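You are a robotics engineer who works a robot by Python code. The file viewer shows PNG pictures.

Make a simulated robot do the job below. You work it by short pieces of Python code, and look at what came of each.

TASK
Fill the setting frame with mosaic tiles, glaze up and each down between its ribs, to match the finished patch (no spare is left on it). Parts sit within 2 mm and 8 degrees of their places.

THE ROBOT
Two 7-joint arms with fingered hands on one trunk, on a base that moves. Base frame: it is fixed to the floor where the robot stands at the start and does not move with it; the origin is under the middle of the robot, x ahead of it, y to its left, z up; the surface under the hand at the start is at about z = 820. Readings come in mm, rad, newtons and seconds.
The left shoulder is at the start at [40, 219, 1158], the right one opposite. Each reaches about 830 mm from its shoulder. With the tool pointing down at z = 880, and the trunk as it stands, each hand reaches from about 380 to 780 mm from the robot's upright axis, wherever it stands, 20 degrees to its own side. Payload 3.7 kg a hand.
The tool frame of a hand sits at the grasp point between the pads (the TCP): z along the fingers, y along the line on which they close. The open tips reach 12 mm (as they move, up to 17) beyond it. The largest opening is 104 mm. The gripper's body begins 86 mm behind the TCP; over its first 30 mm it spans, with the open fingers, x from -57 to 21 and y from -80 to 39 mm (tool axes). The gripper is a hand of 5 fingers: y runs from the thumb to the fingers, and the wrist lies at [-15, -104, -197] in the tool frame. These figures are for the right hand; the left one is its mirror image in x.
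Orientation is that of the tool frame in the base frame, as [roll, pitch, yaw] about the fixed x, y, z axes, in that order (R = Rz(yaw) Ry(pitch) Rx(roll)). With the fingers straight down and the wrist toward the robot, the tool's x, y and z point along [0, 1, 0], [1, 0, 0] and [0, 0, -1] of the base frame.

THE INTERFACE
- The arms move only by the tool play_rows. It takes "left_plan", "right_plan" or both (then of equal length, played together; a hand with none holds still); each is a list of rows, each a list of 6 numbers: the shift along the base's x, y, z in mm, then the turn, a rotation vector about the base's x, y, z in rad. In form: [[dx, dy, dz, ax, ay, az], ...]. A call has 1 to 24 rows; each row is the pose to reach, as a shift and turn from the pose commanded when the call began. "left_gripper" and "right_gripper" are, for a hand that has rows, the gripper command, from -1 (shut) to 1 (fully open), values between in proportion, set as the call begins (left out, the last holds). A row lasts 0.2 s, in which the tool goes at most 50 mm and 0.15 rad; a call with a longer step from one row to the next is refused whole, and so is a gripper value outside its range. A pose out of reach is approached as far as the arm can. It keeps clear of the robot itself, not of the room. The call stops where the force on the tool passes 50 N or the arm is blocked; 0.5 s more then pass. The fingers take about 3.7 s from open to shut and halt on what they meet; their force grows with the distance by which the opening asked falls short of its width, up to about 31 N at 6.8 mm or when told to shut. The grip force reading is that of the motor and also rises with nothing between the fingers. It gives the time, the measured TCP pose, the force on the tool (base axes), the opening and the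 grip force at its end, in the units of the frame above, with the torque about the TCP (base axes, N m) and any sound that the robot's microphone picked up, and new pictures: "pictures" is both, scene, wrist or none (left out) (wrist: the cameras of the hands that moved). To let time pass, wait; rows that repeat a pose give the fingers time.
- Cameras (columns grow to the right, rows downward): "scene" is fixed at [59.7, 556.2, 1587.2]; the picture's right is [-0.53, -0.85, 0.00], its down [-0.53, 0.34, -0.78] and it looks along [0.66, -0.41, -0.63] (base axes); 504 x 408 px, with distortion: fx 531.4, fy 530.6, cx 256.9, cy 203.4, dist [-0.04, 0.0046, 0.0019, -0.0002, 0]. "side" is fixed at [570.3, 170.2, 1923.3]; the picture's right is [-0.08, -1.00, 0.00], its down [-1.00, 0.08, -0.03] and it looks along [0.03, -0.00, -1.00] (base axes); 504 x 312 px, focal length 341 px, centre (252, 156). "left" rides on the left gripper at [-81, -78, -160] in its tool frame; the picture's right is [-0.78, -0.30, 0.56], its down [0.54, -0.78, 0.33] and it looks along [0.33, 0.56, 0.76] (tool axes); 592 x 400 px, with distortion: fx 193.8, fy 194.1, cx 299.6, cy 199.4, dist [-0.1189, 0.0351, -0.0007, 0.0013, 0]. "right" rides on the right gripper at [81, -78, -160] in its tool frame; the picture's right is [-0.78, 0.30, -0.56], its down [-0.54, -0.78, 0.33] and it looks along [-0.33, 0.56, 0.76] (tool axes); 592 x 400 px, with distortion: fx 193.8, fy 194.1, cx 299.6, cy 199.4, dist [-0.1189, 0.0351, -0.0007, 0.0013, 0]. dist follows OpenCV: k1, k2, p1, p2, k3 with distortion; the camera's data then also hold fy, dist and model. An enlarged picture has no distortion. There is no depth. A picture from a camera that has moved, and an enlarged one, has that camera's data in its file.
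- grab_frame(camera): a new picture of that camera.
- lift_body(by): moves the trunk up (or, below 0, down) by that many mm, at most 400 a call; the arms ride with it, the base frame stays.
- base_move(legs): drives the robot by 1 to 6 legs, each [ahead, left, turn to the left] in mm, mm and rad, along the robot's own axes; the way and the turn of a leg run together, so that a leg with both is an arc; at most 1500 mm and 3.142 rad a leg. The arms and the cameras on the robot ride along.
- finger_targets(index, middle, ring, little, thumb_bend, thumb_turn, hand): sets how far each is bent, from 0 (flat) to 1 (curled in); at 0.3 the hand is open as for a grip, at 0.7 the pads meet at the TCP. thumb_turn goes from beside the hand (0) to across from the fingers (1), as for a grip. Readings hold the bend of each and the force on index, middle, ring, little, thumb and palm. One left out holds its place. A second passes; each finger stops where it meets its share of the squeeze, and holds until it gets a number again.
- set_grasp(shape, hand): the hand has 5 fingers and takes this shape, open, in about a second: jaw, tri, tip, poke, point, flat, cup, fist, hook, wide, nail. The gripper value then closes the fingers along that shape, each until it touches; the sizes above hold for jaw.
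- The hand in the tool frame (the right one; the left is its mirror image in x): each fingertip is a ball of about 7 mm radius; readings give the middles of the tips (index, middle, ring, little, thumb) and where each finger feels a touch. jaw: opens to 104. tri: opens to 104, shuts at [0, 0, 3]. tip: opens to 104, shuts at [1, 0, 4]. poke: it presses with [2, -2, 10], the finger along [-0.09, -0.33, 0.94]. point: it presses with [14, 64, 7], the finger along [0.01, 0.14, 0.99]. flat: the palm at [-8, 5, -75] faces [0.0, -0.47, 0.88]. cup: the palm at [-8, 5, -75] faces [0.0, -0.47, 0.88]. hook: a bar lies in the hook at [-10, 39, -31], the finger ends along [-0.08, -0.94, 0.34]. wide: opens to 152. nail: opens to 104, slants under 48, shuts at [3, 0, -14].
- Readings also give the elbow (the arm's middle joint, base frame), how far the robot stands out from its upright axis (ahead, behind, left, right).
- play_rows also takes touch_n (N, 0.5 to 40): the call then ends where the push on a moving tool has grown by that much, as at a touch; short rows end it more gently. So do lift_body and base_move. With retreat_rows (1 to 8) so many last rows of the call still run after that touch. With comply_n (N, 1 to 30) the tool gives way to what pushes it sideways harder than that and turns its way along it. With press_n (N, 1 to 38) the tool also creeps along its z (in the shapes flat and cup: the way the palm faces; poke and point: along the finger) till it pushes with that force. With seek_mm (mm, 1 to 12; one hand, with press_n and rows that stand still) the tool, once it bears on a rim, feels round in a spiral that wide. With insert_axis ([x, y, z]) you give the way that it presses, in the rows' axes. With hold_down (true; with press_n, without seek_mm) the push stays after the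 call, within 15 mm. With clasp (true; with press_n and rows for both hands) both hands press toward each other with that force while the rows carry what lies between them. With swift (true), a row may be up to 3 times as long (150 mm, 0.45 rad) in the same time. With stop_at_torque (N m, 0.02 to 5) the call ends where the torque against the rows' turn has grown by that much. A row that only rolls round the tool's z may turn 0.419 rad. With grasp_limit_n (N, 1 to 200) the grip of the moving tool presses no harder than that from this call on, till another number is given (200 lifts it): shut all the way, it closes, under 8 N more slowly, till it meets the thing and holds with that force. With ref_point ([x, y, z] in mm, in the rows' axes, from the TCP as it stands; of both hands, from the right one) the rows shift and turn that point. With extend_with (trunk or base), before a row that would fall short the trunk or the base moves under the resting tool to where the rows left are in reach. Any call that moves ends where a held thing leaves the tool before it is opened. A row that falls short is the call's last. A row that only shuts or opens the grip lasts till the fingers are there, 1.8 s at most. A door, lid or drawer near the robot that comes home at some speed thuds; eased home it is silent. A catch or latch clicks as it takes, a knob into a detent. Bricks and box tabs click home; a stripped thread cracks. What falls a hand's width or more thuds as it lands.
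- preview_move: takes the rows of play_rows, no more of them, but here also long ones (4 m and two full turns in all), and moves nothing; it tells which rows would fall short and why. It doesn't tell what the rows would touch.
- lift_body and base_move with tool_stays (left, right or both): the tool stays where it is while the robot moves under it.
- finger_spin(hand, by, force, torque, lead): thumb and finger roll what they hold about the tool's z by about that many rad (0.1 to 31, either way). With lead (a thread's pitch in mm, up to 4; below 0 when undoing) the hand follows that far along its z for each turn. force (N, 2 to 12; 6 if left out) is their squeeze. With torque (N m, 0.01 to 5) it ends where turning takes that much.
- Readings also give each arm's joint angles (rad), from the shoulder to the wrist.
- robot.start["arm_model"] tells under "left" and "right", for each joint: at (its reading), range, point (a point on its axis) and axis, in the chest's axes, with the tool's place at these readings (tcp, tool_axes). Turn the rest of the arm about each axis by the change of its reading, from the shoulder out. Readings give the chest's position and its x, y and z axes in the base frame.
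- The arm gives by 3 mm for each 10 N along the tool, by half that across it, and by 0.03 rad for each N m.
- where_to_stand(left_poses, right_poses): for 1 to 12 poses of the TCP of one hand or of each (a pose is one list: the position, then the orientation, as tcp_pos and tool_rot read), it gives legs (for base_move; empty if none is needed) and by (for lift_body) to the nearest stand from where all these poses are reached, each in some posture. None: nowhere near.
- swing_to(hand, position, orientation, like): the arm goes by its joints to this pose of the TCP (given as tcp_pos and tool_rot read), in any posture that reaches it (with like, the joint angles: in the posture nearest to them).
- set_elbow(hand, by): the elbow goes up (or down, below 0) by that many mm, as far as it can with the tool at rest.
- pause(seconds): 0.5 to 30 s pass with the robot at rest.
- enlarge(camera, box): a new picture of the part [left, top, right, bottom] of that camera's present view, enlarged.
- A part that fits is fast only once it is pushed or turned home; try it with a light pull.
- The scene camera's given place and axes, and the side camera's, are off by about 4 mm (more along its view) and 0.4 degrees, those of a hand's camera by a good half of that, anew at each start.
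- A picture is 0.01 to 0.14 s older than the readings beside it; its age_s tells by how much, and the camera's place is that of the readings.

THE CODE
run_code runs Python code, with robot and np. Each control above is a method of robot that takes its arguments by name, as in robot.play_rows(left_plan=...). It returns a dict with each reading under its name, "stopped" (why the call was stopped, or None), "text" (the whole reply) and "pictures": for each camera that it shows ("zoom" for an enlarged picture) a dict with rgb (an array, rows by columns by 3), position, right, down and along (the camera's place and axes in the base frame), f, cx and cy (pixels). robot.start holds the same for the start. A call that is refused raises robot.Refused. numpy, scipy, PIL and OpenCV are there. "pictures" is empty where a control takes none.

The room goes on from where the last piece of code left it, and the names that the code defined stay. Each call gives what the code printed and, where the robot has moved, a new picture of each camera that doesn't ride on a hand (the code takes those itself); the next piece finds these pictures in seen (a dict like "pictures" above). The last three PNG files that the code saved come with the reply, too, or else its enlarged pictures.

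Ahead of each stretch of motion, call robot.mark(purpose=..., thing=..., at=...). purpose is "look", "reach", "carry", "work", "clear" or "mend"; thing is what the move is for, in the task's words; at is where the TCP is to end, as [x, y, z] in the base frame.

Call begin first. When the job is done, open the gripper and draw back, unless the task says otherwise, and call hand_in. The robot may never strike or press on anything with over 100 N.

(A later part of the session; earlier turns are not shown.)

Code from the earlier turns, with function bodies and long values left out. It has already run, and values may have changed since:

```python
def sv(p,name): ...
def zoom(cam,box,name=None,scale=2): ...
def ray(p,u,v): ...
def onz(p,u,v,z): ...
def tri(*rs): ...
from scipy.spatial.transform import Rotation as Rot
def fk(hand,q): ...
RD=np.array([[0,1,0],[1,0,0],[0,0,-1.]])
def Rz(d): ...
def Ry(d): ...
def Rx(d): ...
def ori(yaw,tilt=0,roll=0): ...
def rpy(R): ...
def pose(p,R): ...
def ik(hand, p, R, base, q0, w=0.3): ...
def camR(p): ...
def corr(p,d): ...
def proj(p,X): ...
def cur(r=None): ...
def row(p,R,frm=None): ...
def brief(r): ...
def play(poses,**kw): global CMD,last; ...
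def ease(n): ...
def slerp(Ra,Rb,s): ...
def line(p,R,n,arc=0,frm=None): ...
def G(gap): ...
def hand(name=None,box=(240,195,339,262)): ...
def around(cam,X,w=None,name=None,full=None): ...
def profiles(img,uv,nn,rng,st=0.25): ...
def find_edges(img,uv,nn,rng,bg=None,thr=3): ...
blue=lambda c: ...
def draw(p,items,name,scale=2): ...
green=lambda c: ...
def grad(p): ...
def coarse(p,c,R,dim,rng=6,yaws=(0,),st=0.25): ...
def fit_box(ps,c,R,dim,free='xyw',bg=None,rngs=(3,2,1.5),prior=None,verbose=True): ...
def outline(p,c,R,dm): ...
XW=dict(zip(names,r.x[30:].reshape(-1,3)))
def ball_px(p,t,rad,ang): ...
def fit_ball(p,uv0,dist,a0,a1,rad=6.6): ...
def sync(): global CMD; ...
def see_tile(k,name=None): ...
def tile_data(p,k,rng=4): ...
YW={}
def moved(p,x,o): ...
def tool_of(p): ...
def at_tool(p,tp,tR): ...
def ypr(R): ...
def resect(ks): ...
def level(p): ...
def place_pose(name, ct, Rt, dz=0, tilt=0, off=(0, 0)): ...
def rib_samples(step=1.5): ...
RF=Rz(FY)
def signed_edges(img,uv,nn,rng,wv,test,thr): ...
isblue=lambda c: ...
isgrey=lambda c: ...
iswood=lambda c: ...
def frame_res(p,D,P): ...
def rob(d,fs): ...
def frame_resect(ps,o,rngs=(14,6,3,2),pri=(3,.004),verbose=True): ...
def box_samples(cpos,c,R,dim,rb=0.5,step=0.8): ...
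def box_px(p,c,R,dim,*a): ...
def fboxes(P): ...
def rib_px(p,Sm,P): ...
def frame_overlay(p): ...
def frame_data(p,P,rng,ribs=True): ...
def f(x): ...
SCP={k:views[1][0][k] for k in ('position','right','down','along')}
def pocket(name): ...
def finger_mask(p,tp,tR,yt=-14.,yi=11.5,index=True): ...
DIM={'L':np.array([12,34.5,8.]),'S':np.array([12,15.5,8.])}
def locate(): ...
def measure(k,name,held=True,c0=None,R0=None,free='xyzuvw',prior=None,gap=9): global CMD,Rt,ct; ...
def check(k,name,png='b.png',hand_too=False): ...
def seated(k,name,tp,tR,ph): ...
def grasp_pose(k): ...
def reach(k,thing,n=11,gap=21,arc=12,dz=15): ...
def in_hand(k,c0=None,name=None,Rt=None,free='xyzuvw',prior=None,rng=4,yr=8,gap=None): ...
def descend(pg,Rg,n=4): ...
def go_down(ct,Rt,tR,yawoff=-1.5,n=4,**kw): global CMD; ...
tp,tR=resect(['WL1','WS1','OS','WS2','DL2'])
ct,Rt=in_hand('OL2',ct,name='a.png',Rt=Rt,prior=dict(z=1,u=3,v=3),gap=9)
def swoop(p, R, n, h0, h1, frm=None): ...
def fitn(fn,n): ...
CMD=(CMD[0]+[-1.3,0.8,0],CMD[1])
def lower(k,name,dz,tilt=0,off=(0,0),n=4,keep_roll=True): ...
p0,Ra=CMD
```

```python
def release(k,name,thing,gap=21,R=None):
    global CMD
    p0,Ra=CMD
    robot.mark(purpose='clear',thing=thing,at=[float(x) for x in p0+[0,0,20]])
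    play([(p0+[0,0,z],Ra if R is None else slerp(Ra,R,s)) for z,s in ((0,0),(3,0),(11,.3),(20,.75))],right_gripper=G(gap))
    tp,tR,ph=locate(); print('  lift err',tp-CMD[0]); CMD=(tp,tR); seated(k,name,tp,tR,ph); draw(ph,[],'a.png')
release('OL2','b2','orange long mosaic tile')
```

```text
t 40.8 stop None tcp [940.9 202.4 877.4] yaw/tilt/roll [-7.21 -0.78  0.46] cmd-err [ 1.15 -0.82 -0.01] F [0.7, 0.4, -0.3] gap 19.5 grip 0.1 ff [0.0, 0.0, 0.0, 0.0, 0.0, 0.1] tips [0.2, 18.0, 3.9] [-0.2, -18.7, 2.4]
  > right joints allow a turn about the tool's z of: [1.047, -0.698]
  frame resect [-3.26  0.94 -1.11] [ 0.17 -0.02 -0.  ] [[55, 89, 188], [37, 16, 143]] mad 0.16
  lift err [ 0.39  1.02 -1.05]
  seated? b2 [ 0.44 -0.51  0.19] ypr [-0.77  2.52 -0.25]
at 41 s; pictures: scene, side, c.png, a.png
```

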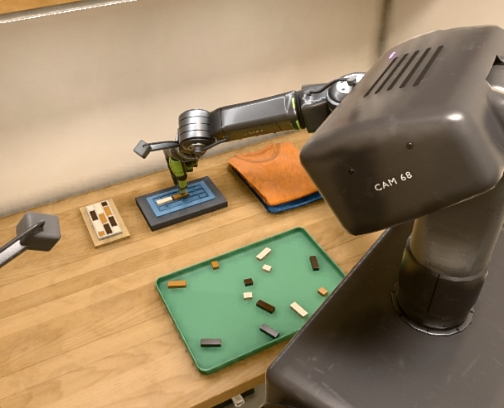

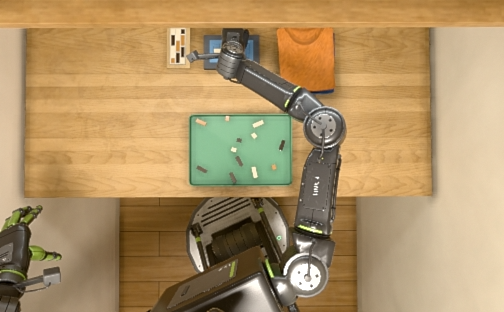

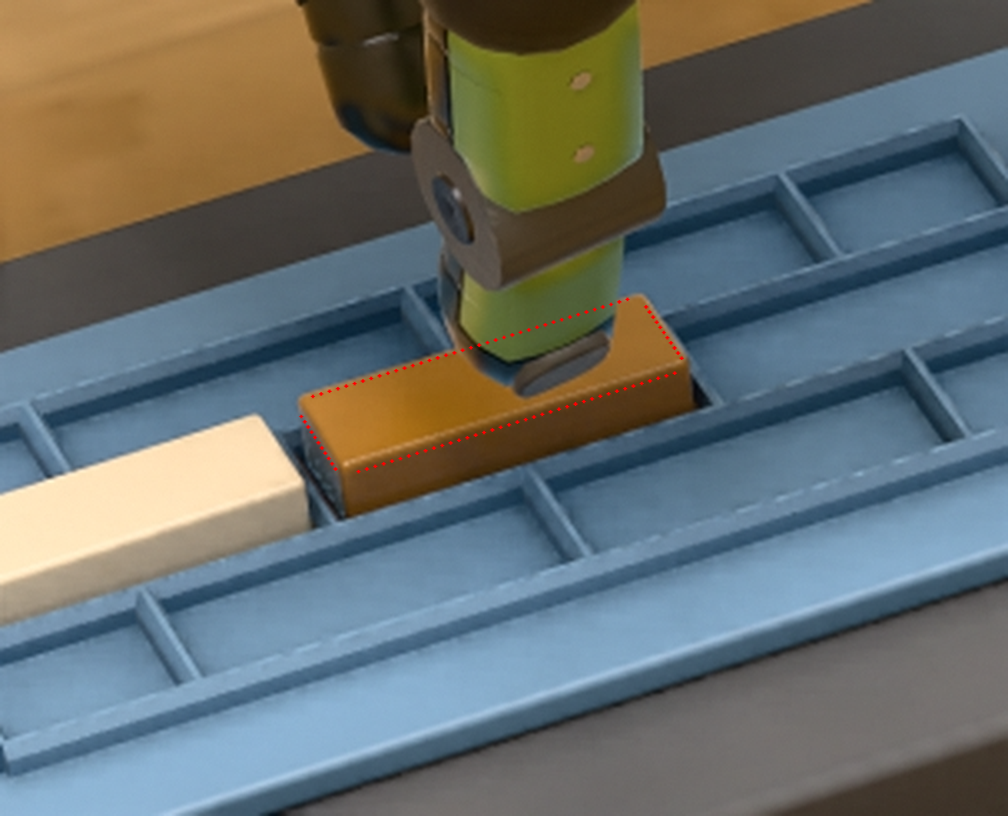

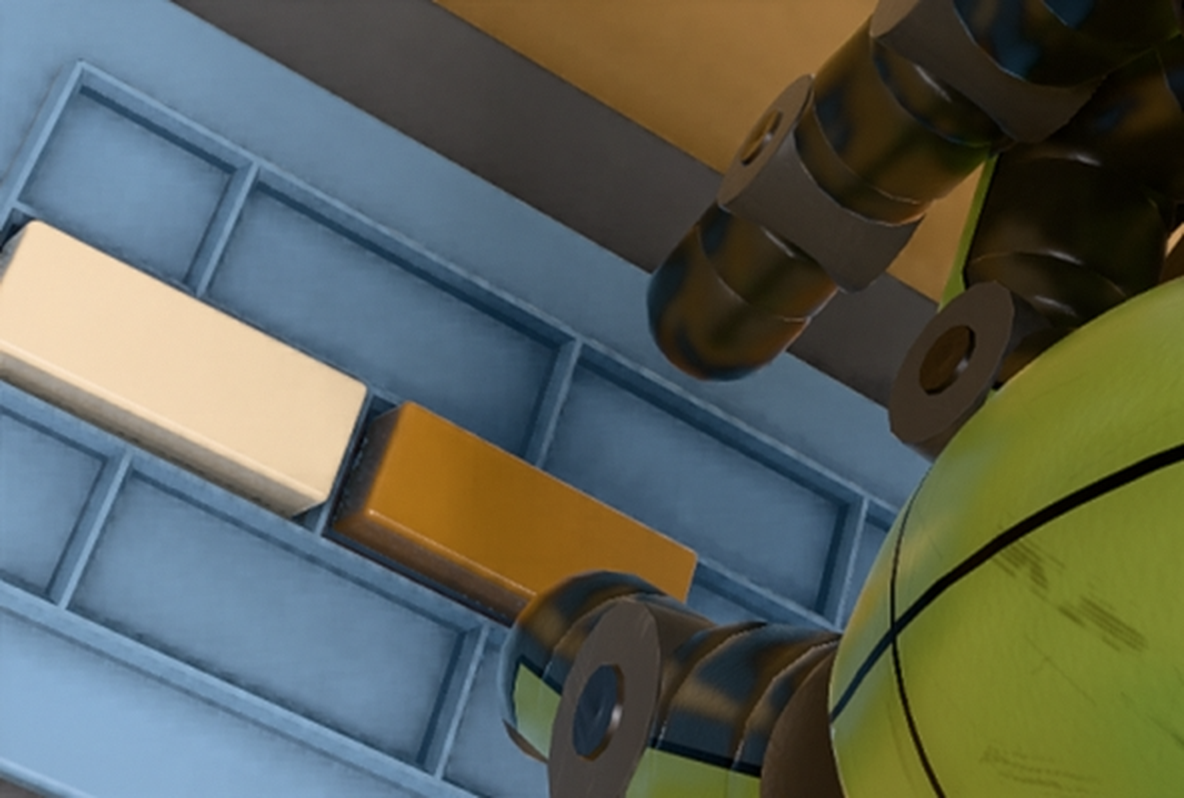

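```python
PIN=np.array([-0.7,-0.8,11.5]); GT=-0.3
YW.update(WL1=18.8,WS1=-59.8,OS=-79.5,WS2=-25.7,DL2=-66.5,OL1=-28.3,DL3=-31.8,DL4=-69.2,WL3=-81.7,DL1=65.6,DS=-14.5)
def grasp_pose(k):
    Rg=ori(YW[k]-1.5,GT); return XW[k]-[0,0,5.1]-Rg@PIN,Rg
def reach(k,thing,n=10,gap=21,dz=11):
    pg,Rg=grasp_pose(k)
    robot.mark(purpose='reach',thing=thing,at=[float(x) for x in pg+[0,0,1]])
    return play(fitn(lambda n:swoop(pg+[0,0,dz],Rg,n,2,20),n),right_gripper=G(gap))
def sight(k,refs,dz=11,gap=21):
    global ct,Rt,tR
    tp,tR=resect(refs)
    c0=tR.T@(XW[k]-[0,0,4]-tp)+[-.55,.55,1.15]; print('  by map',c0)
    R0_=tR.T@Rz(YW[k])
    c1,_=in_hand(k,c0,Rt=R0_,free='xyzw',gap=gap,rng=2.5,yr=3)
    ct,Rt=in_hand(k,c0,name='a.png',Rt=R0_,free='xyw',gap=gap,rng=2.5,yr=3)
    return c1
reach('DL2','dark long mosaic tile')
sv(robot.grab_frame(camera='right')['pictures']['right'],'b.png')
sight('DL2',['DL2','OL1','DL3','DL4','WS2','WL1'])
```

```text
t 43.8 stop None tcp [586.5 205.5 847.8] yaw/tilt/roll [-67.88  -0.26  -0.11] cmd-err [-0.51  0.5   0.38] F [0.1, -0.6, 0.0] gap 19.9 grip 0.0 ff [0.0, 0.0, 0.1, 0.1, 0.0, 0.0] tips [0.2, 18.0, 3.9] [-0.2, -18.7, 2.4]
  > right joints allow a turn about the tool's z of: [3.491, -1.047]
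  DL2 [ 1.28 -0.13  0.  ] -66.7
  OL1 [ 1.25 -0.28  0.  ] -28.2
  DL3 [ 0.62 -0.18  0.  ] -31.6
  DL4 [ 0.87 -0.6   0.  ] -69.0
  WS2 [ 1.07 -0.56  0.  ] -25.4
  WL1 [ 1.43 -0.62  0.  ] 19.2
  read [586.5 205.5 847.8] by cam [588.63 204.61 847.39] true [587.54 204.97 847.  ] [-67.98  -0.27   0.04] res [ 3.06 -0.32 -0.65  0.2  -0.19 -2.42  0.07  0.4  -0.16  0.32  0.35  1.12]
  by map [-1.75 -0.51 22.12]
  fit c [  0.83  -3.06 -21.99] ypr [ 1.18  0.27 -0.03] dim [11.9 34.4  1. ] n [105] mad 0.14
  tile in tool [-3.06  0.81 25.49]
  fit c [ -0.79  -1.82 -18.63] ypr [ 1.32  0.27 -0.03] dim [11.9 34.4  1. ] n [104] mad 0.12
  tile in tool [-1.83 -0.81 22.12]
at 44 s; pictures: scene, side, b.png, a.png
```

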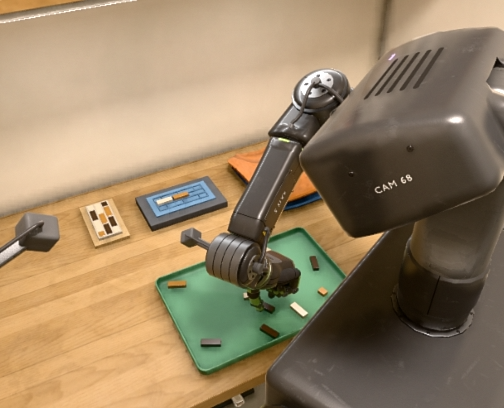

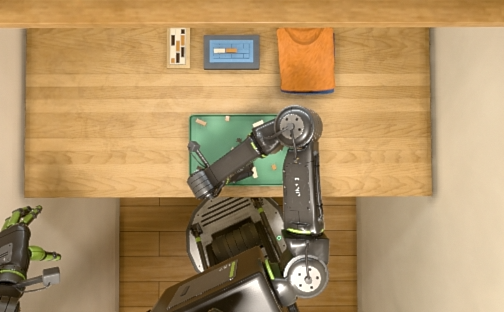

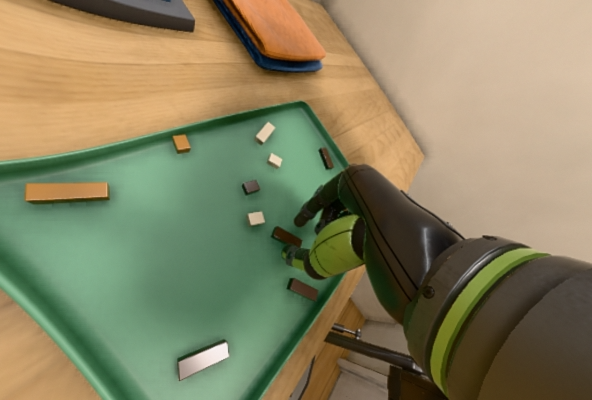

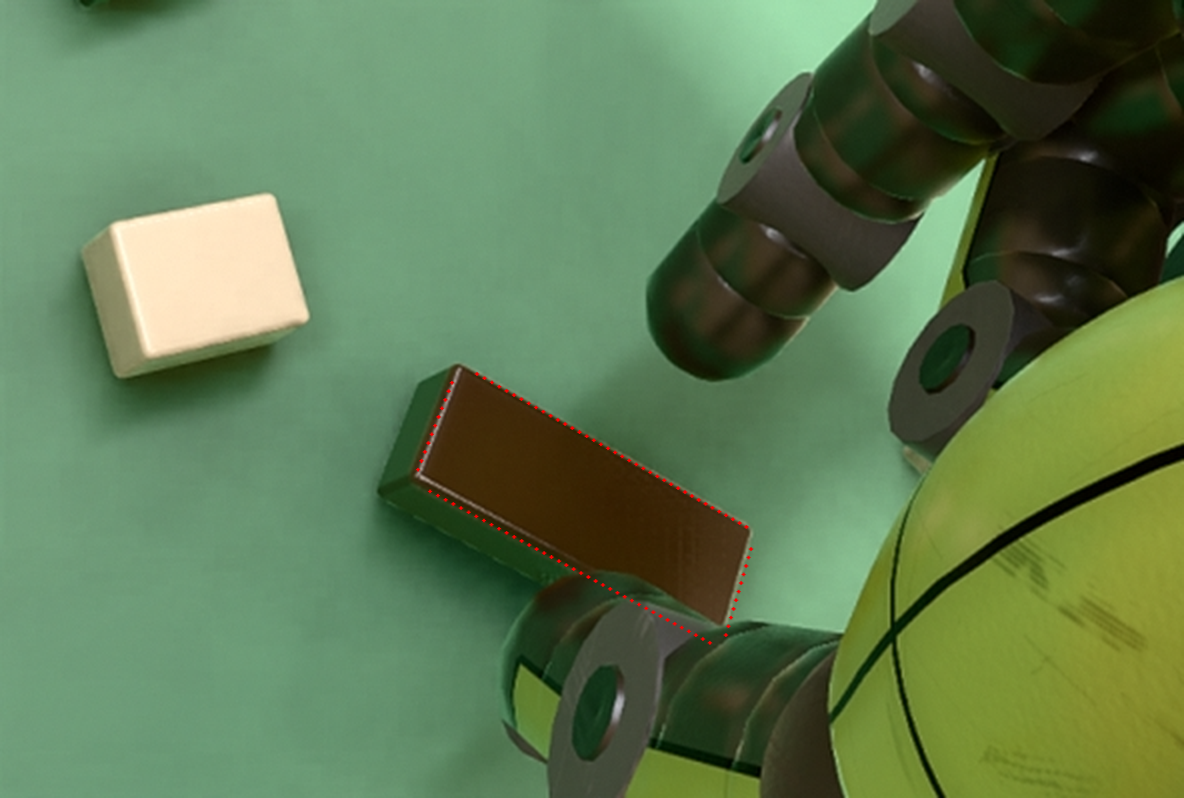

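```python
c0=ct.copy()
in_hand('xL',c0,Rt=Rt,free='xyzw',gap=21,rng=2,yr=2)
ct,Rt=in_hand('xL',c0,name='b.png',Rt=Rt,free='xyw',gap=21,rng=2,yr=2)
def sight(k,refs,gap=21):
    global ct,Rt,tR
    tp,tR=resect(refs)
    c0=tR.T@(XW[k]-[0,0,4]-tp)+[-.55,.55,1.15]; print('  by map',c0)
    R0_=tR.T@Rz(YW[k])
    c1,_=in_hand('x'+k[1],c0,Rt=R0_,free='xyzw',gap=gap,rng=2,yr=3)
    ct,Rt=in_hand('x'+k[1],c0,name='a.png',Rt=R0_,free='xyw',gap=gap,rng=2,yr=3)
    return c1
go_down(ct,Rt,tR,n=3)
sight('DL2',['OL1','DL3','DL4','WS2','WL1','WS1'])
```

```text
fit c [ -0.28  -1.86 -23.35] ypr [ 1.27  0.27 -0.03] dim [12.  34.5  8. ] n [113] mad 0.14
  tile in tool [-1.86 -0.28 23.35]
  fit c [ -0.84  -1.44 -22.12] ypr [ 1.23  0.27 -0.03] dim [12.  34.5  8. ] n [113] mad 0.11
  tile in tool [-1.44 -0.84 22.12]
t 44.9 stop None tcp [586.8 204.3 836.3] yaw/tilt/roll [-68.46  -0.26  -0.11] cmd-err [ 0.97 -0.92 -0.87] F [-0.2, 0.6, 0.2] gap 19.9 grip 0.1 ff [0.0, 0.0, 0.0, 0.1, 0.0, 0.0] tips [0.2, 18.0, 3.9] [-0.2, -18.7, 2.4]
  > right joints allow a turn about the tool's z of: [3.491, -1.047]
  OL1 [0.79 2.05 0.  ] -28.2
  DL3 [0.15 0.09 0.  ] -31.8
  DL4 [0.47 0.25 0.  ] -68.9
  WS2 [0.03 0.3  0.  ] -25.3
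  WL1 [0.29 0.45 0.  ] 19.3
  WS1 [0.46 0.2  0.  ] -59.6
  read [586.8 204.3 836.3] by cam [587.04 202.78 836.78] true [586.83 202.06 836.43] [-68.87  -0.01  -0.97] res [ 3.04 -0.7   0.8  11.46 -0.57  2.32 -1.52  0.34 -0.99 -8.15 -0.68 -3.31]
  by map [ 0.14 -2.85 11.54]
  fit c [ -2.58  -0.11 -12.31] ypr [ 2.21 -0.03  0.97] dim [12.  34.5  8. ] n [115] mad 0.13
  tile in tool [-0.11 -2.58 12.31]
  fit c [ -2.94   0.16 -11.54] ypr [ 2.15 -0.03  0.97] dim [12.  34.5  8. ] n [115] mad 0.17
  tile in tool [ 0.16 -2.94 11.54]
at 45 s; pictures: scene, side, b.png, a.png
```

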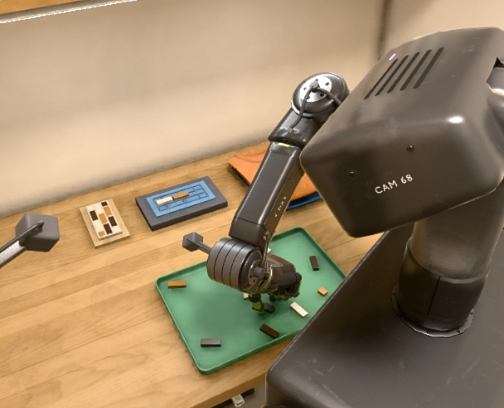

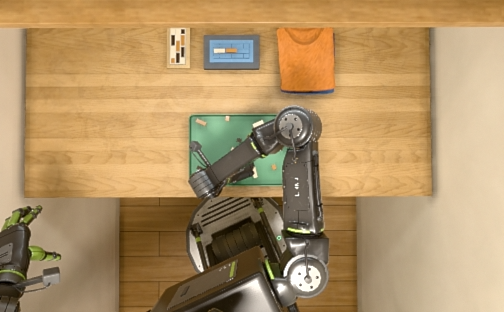

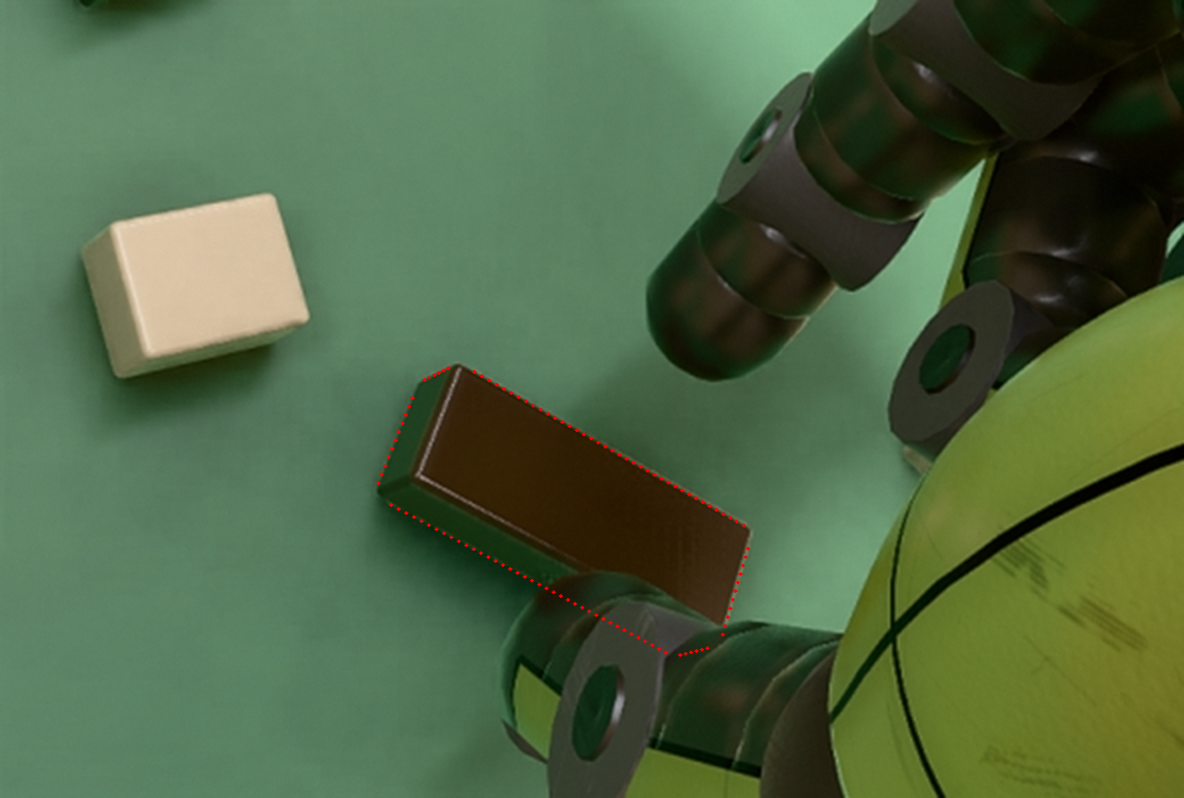

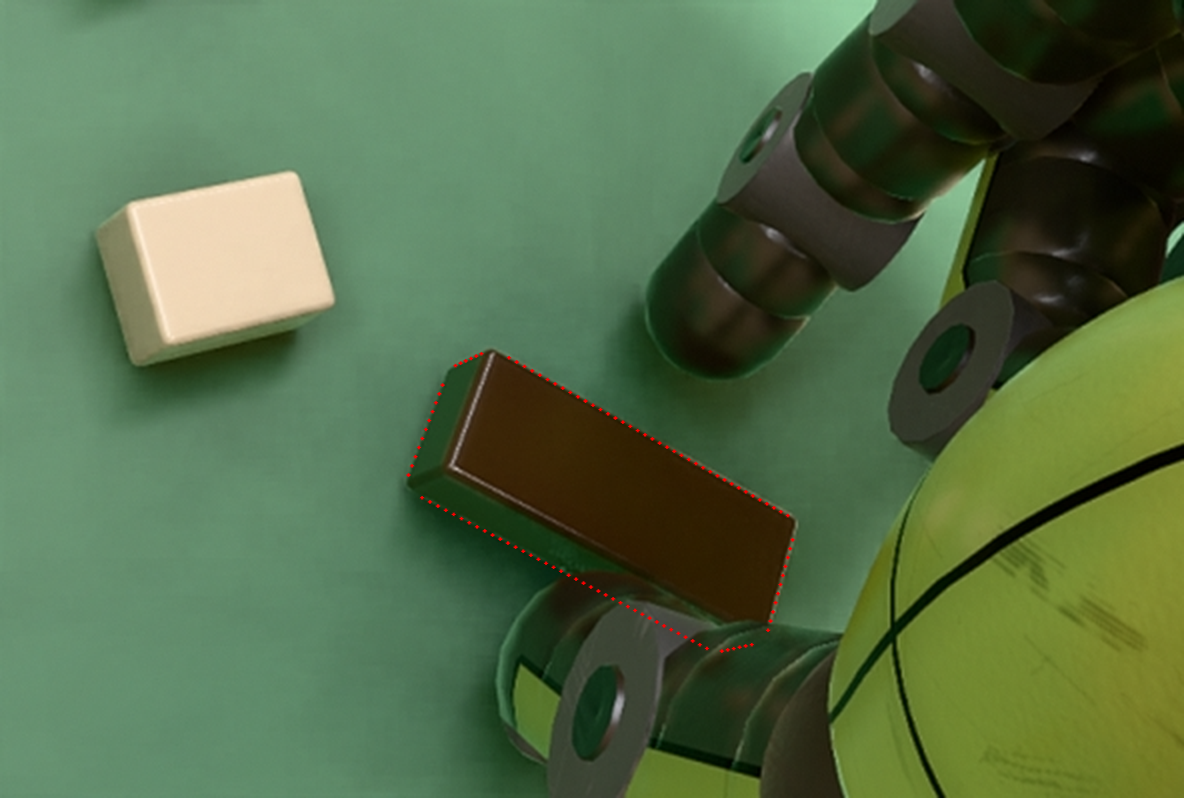

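```python
def shut(k):
    global ct,Rt
    r=play([CMD],right_gripper=-1,grasp_limit_n=3)
    z=ct[2]
    ct,Rt=in_hand('x'+k[1],[ct[0],-1.2,z],name='c.png',Rt=Rt,free='xyw',gap=9,rng=2.5,yr=5)
    ok=min(r['right_finger forces'][0],r['right_finger forces'][4])>1.2 and r['right_finger_gap']>3
    return ok
def carry(k,name,thing,tilt=0,dz=11,off=(0,0),n=12):
    global CMD
    ph_,Rh_=place_pose(name,ct,Rt,dz,tilt,off)
    robot.mark(purpose='carry',thing=thing,at=[float(x) for x in ph_-[0,0,dz-3.5]])
    sync(); CMD=(CMD[0]+[-1.3,0.8,0],CMD[1])
    P=fitn(lambda n:swoop(ph_,Rh_,n,36,12),n)
    r=play(P)
    if not r['stopped']: measure('x'+k[1],name)
Rt=cur()[1].T@Rz(YW['DL2'])
if shut('DL2'): carry('DL2','b3','dark long mosaic tile')
```

```text
t 46.0 stop None tcp [586.7 204.4 836.3] yaw/tilt/roll [-68.46  -0.26  -0.11] cmd-err [ 0.87 -0.82 -0.87] F [0.9, 0.3, 1.0] gap 6.6 grip 3.1 ff [3.9, 0.0, 0.0, 0.1, 4.0, 0.1] tips [0.4, 10.7, 4.0] [-0.1, -12.0, 3.1]
  > right_mean force: [-0.13, -0.15, 0.26]
  > right_touch: [[0.7, 5.8, 4.8], -, -, -, [0.1, -7.2, 4.9]]
  > right joints allow a turn about the tool's z of: [3.491, -1.047]
  fit c [ -1.02  -0.27 -11.54] ypr [3.85 0.26 0.12] dim [12.  34.5  8. ] n [86] mad 0.14
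  tile in tool [-0.27 -1.02 11.54]
t 49.6 stop None tcp [938.2 165.  869.2] yaw/tilt/roll [-8.18 -0.78 -0.23] cmd-err [ 1.47 -0.19  3.06] F [0.1, -0.5, -0.7] gap 2.6 grip 3.1 ff [3.8, 0.1, 0.1, 0.0, 3.6, 0.0] tips [1.7, 10.1, 4.7] [0.8, -12.2, 4.6]
  > right_touch: [[0.6, 6.9, 5.6], -, -, -, [0.3, -5.5, 6.1]]
  > right joints allow a turn about the tool's z of: [1.222, -0.698]
  frame resect [-2.49  0.49  0.44] [ 0.19 -0.07  0.09] [[89, 78, 196], [37, 13, 101]] mad 0.13
  tool [937.28 164.69 868.59] [-8.2  -0.6  -0.01] | tile vs pocket [ 1.07  0.46 12.3 ] ypr [-3.9   1.52 -0.41] in tool [ 0.66 -0.68 12.69] [91, 79]
at 50 s; pictures: scene, side, c.png, a.png, b.png
```

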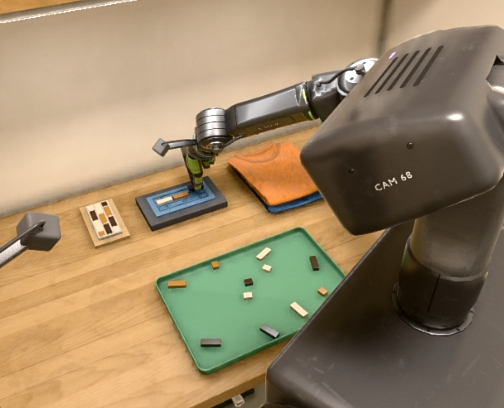

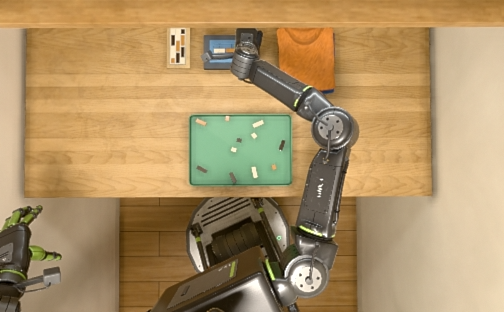

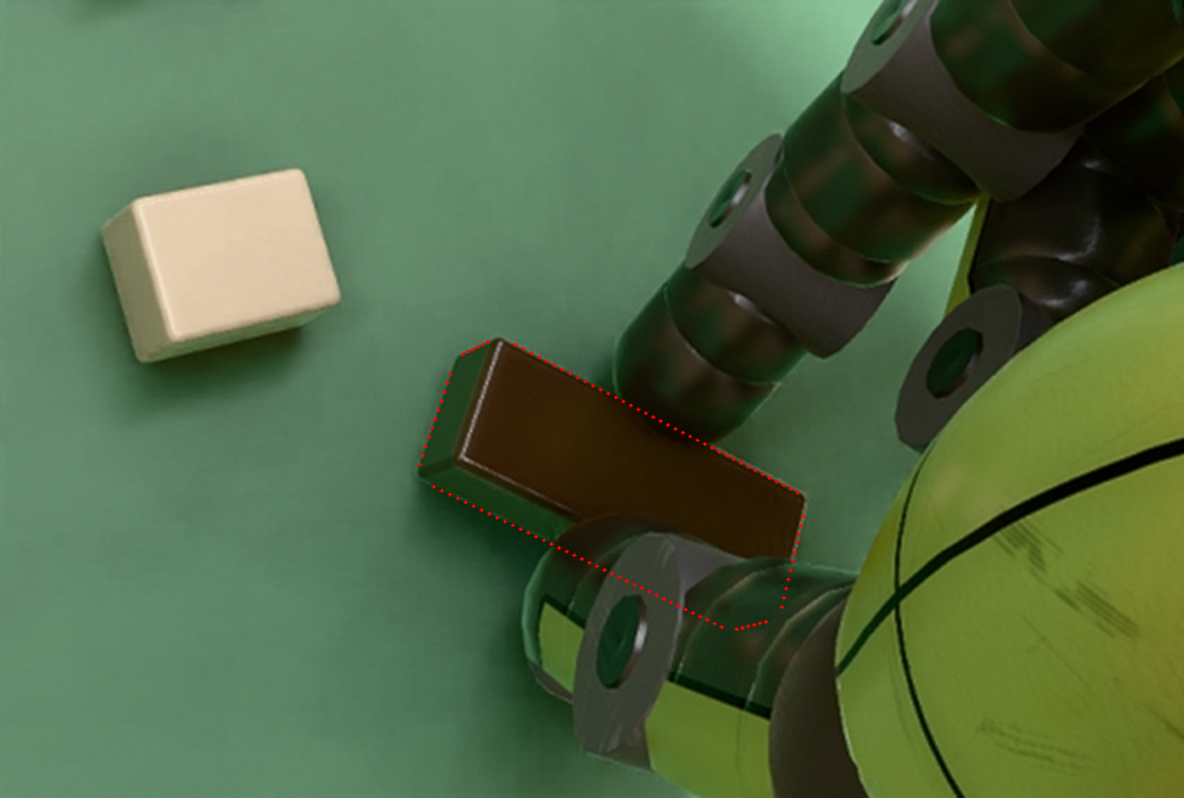

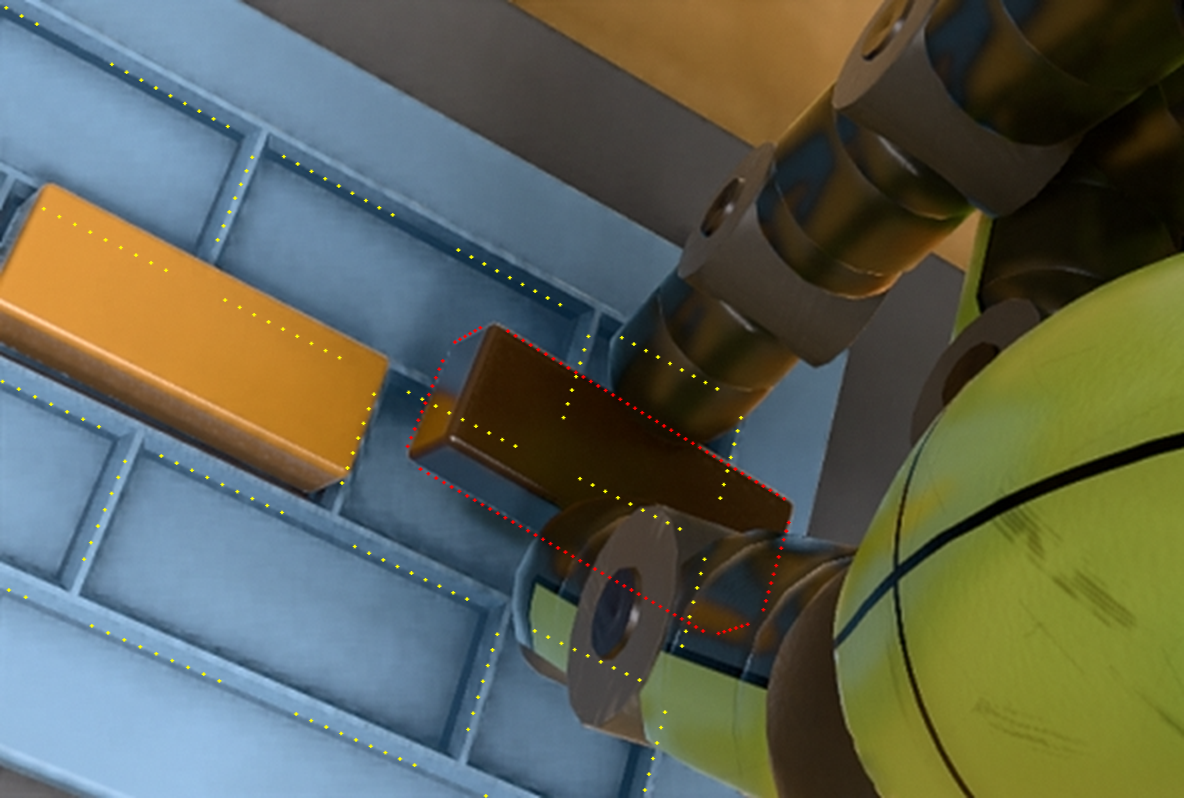

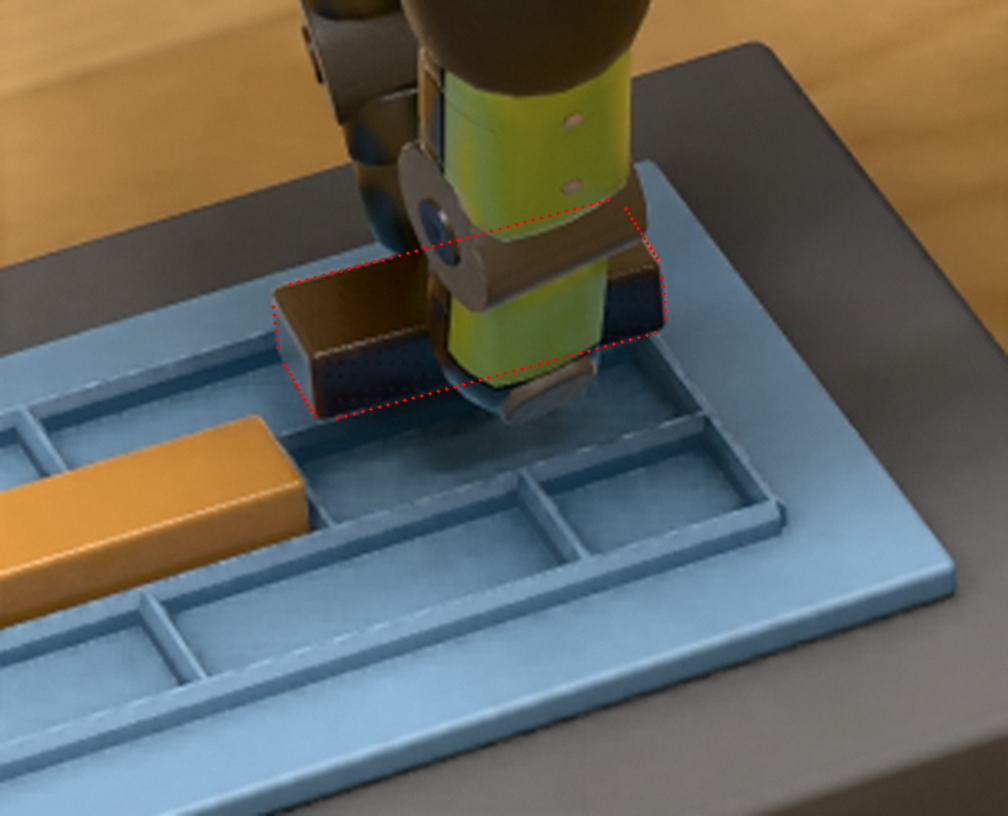

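```python
lower('xL','b3',3.9,off=(0.6,0.8),tilt=0.5,keep_roll=False);
```

```text
move [-0.65  0.37 -8.39]
t 50.7 stop None tcp [938.3 164.  860.2] yaw/tilt/roll [-4.23 -1.35 -0.11] cmd-err [ 1.63 -1.11  0.  ] F [0.0, 0.5, -0.1] gap 3.2 grip 2.8 ff [3.7, 0.0, 0.0, 0.0, 3.4, 0.0] tips [1.7, 10.1, 4.7] [1.3, -12.3, 3.3]
  > right_touch: [[1.6, 5.7, 6.2], -, -, -, [0.3, -5.8, 6.4]]
  > right joints allow a turn about the tool's z of: [1.222, -0.524]
  frame resect [-3.29  0.5  -0.52] [ 0.22 -0.02  0.14] [[93, 72, 202], [32, 9, 109]] mad 0.12
  tool [936.39 165.7  860.26] [-4.25 -1.35  0.16] | tile vs pocket [0.28 1.9  3.95] ypr [-1.21  1.74 -1.5 ] in tool [ 1.16 -0.63 12.71] [86, 60]
at 51 s; pictures: scene, side, a.png, b.png
```

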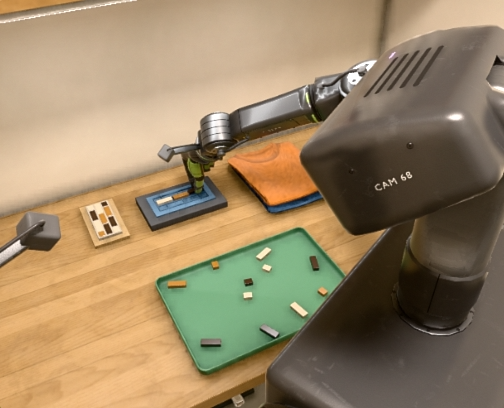

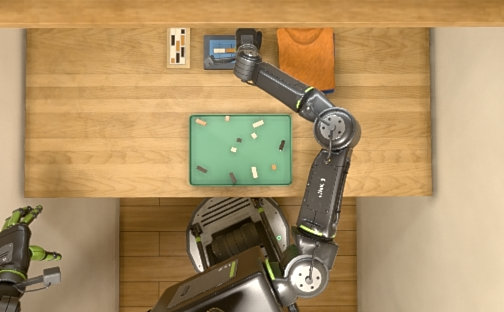

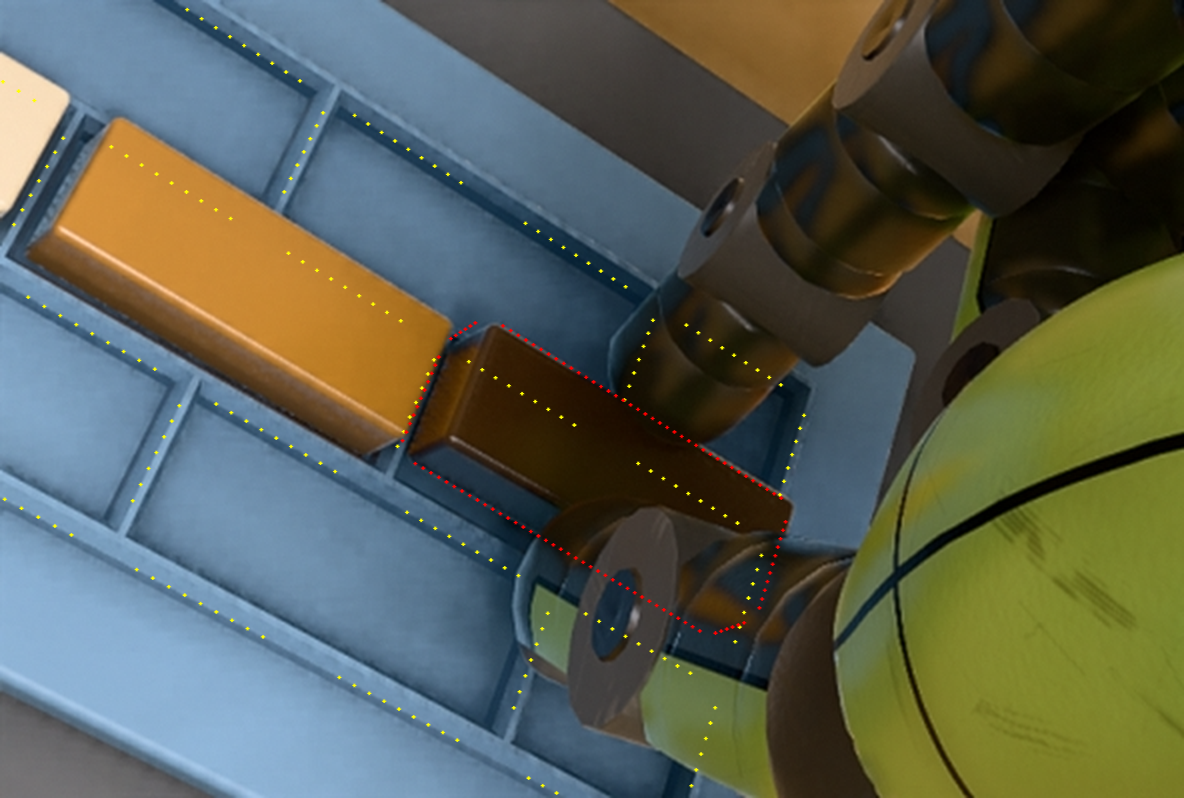

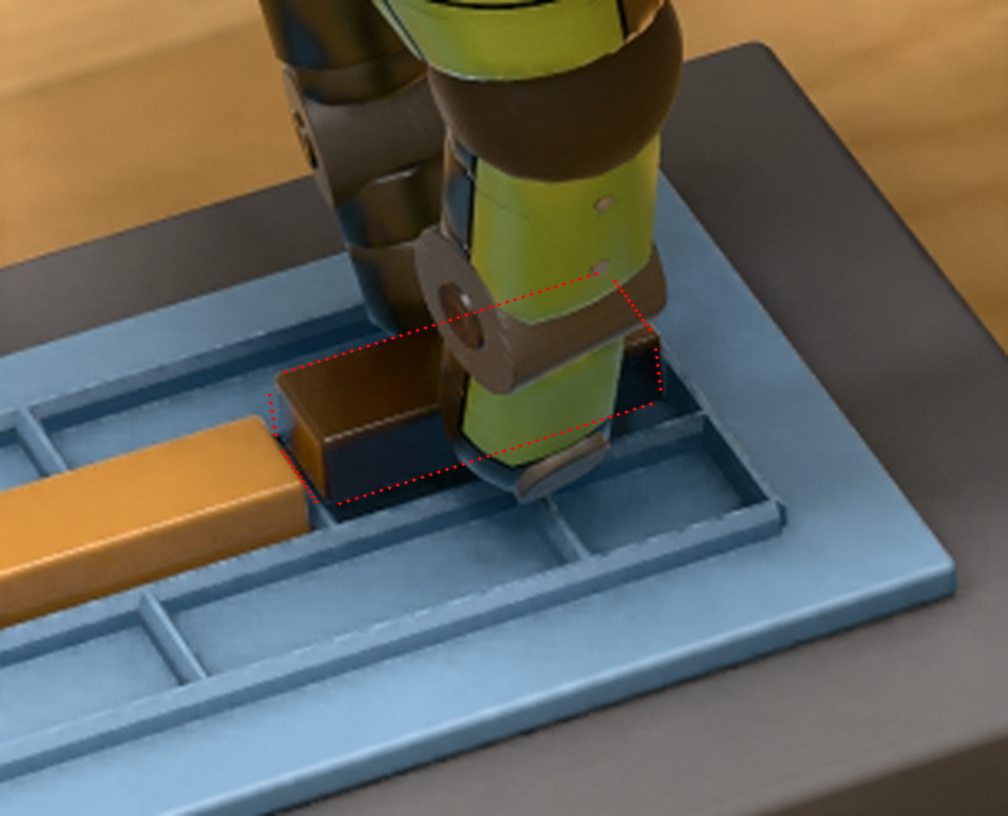

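```python
ct=np.array([0.66,-0.68,12.69]); Rt=(Rot.from_euler('ZYX',[-8.2,-0.6,-0.01],degrees=True).as_matrix()@RD).T@RF@Rot.from_euler('ZYX',[-3.9,1.52,-0.41],degrees=True).as_matrix()
def track(k,name):
    global CMD
    tp,tR,ph=locate(); CMD=(tp,tR); c=tp+tR@ct; R_=tR@Rt; dm=DIM[k[1]]
    ps=dict(around('scene',pocket(name),w=42),**SCP)
    draw(ph,frame_overlay(ph)[:1]+[(outline(ph,c,R_,dm),(255,0,0))],'a.png');draw(ps,[(outline(ps,c,R_,dm),(255,0,0))],'b.png')
    print('  tool',tp,ypr(tR),'| tile vs pocket',RF.T@(c-pocket(name)),'ypr',Rot.from_matrix(RF.T@R_).as_euler('ZYX',degrees=True))
    print('  bottom corners',[ (RF.T@(c+R_@(dm/2*[a,b,-1])-pocket(name))+[0,0,4]).round(1).tolist() for a in (1,-1) for b in (1,-1)])
    return RF.T@(c-pocket(name))
def nudge(d,rot=None):
    p0,Ra=CMD; d=RF@np.array(d,float); R=Ra if rot is None else RF@rot@RF.T@Ra
    p1=p0+Ra@ct+d-R@ct
    return play([(p0+(p1-p0)*s,slerp(Ra,R,s)) for s in (.6,1)])
nudge([-0.2,-1.1,-0.7]); track('xL','b3');
```

```text
t 51.6 stop None tcp [937.1 163.5 859.4] yaw/tilt/roll [-4.23 -1.52  0.06] cmd-err [ 0.99 -1.11 -0.16] F [0.8, -0.8, 0.4] gap 3.2 grip 3.1 ff [3.7, 0.0, 0.0, 0.1, 3.4, 0.0] tips [1.7, 10.1, 4.7] [1.3, -12.3, 3.3]
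  > right_touch: [[0.9, 6.0, 6.3], -, -, -, [0.9, -6.6, 6.1]]
  > right joints allow a turn about the tool's z of: [1.222, -0.524]
  frame resect [-2.12  0.76 -0.41] [ 0.22 -0.03  0.14] [[81, 70, 199], [35, 10, 107]] mad 0.13
  tool [936.82 164.36 859.65] [-4.26 -1.39  0.2 ] | tile vs pocket [0.76 0.1  3.35] ypr [ 0.05  0.74 -0.2 ]
  bottom corners [[6.7, 17.3, 3.2], [6.7, -17.2, 3.3], [-5.3, 17.3, 3.4], [-5.3, -17.2, 3.5]]
at 52 s; pictures: scene, side, a.png, b.png
```

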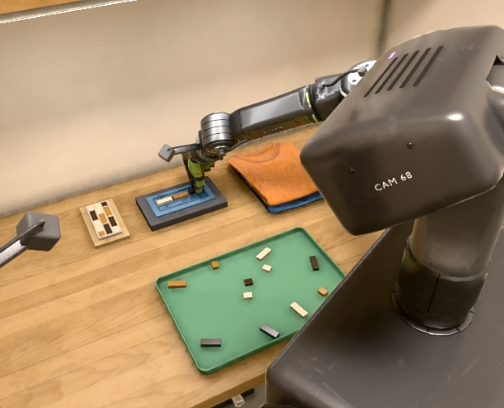

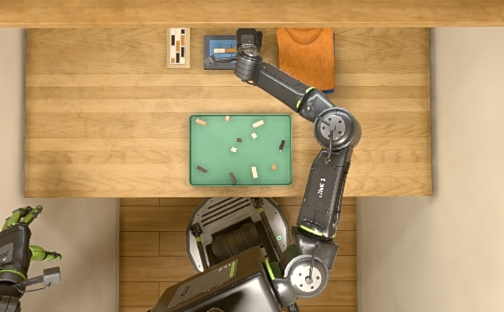

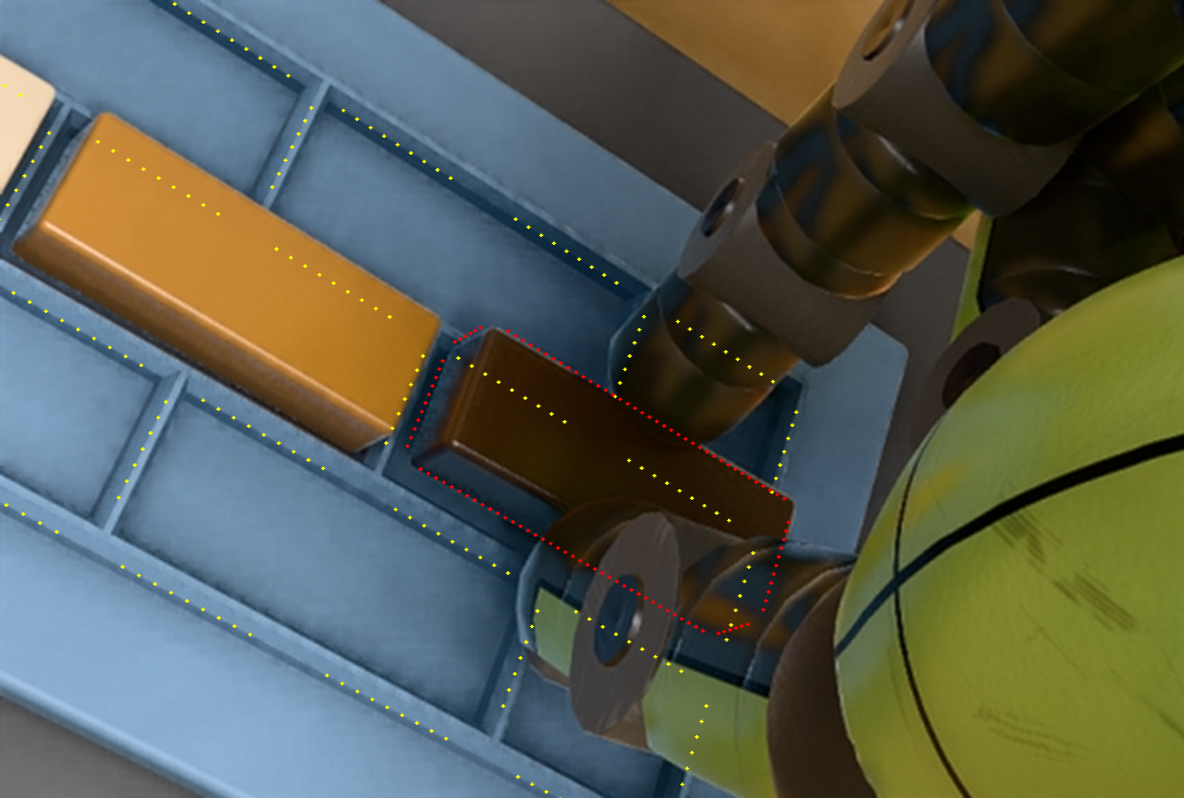

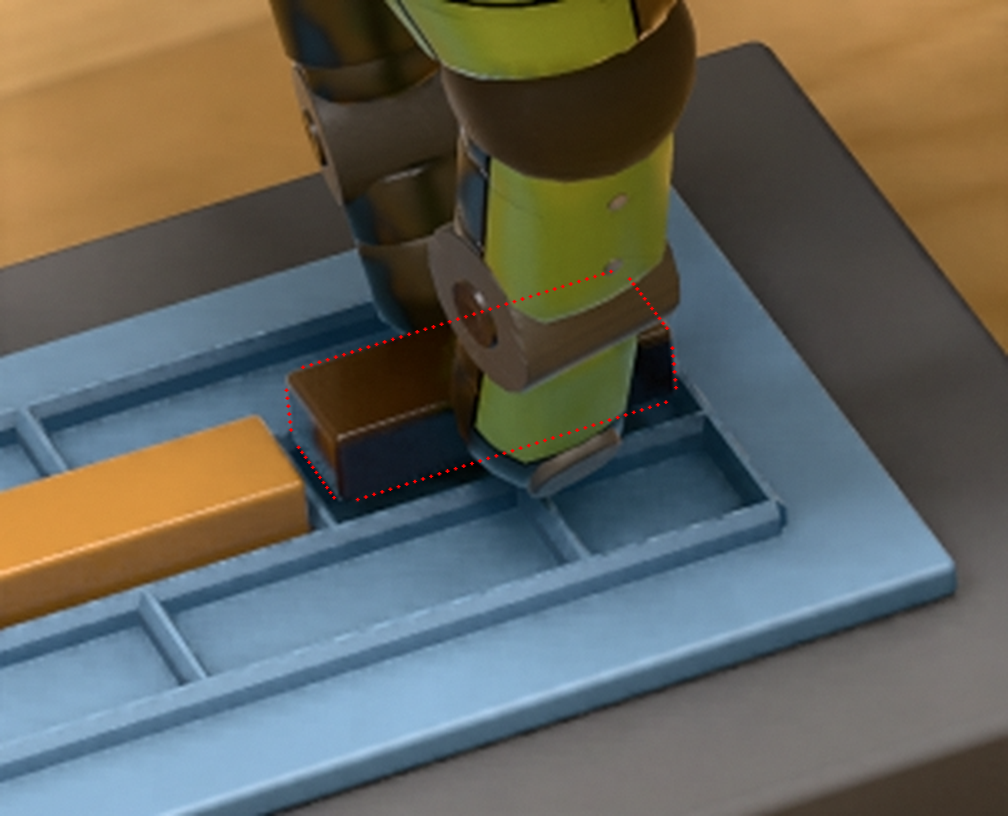

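```python
release('DL2','b3','dark long mosaic tile')
```

```text
t 53.4 stop None tcp [937.7 162.6 879.5] yaw/tilt/roll [-4.23 -1.52  0.06] cmd-err [ 0.88 -1.76 -0.15] F [0.1, 0.4, -0.7] gap 18.3 grip 0.0 ff [0.0, 0.0, 0.0, 0.0, 0.0, 0.0] tips [0.9, 17.5, 4.3] [-0.3, -18.6, 3.3]
  > right joints allow a turn about the tool's z of: [1.222, -0.524]
  frame resect [-2.92  1.36 -0.53] [ 0.17 -0.13  0.18] [[96, 80, 210], [45, 17, 118]] mad 0.13
  lift err [ 0.04 -0.45 -1.33]
  seated? b3 [0.22 0.13 0.02] ypr [-1.26  3.94 -0.62]
at 53 s; pictures: scene, side, c.png, a.png
```

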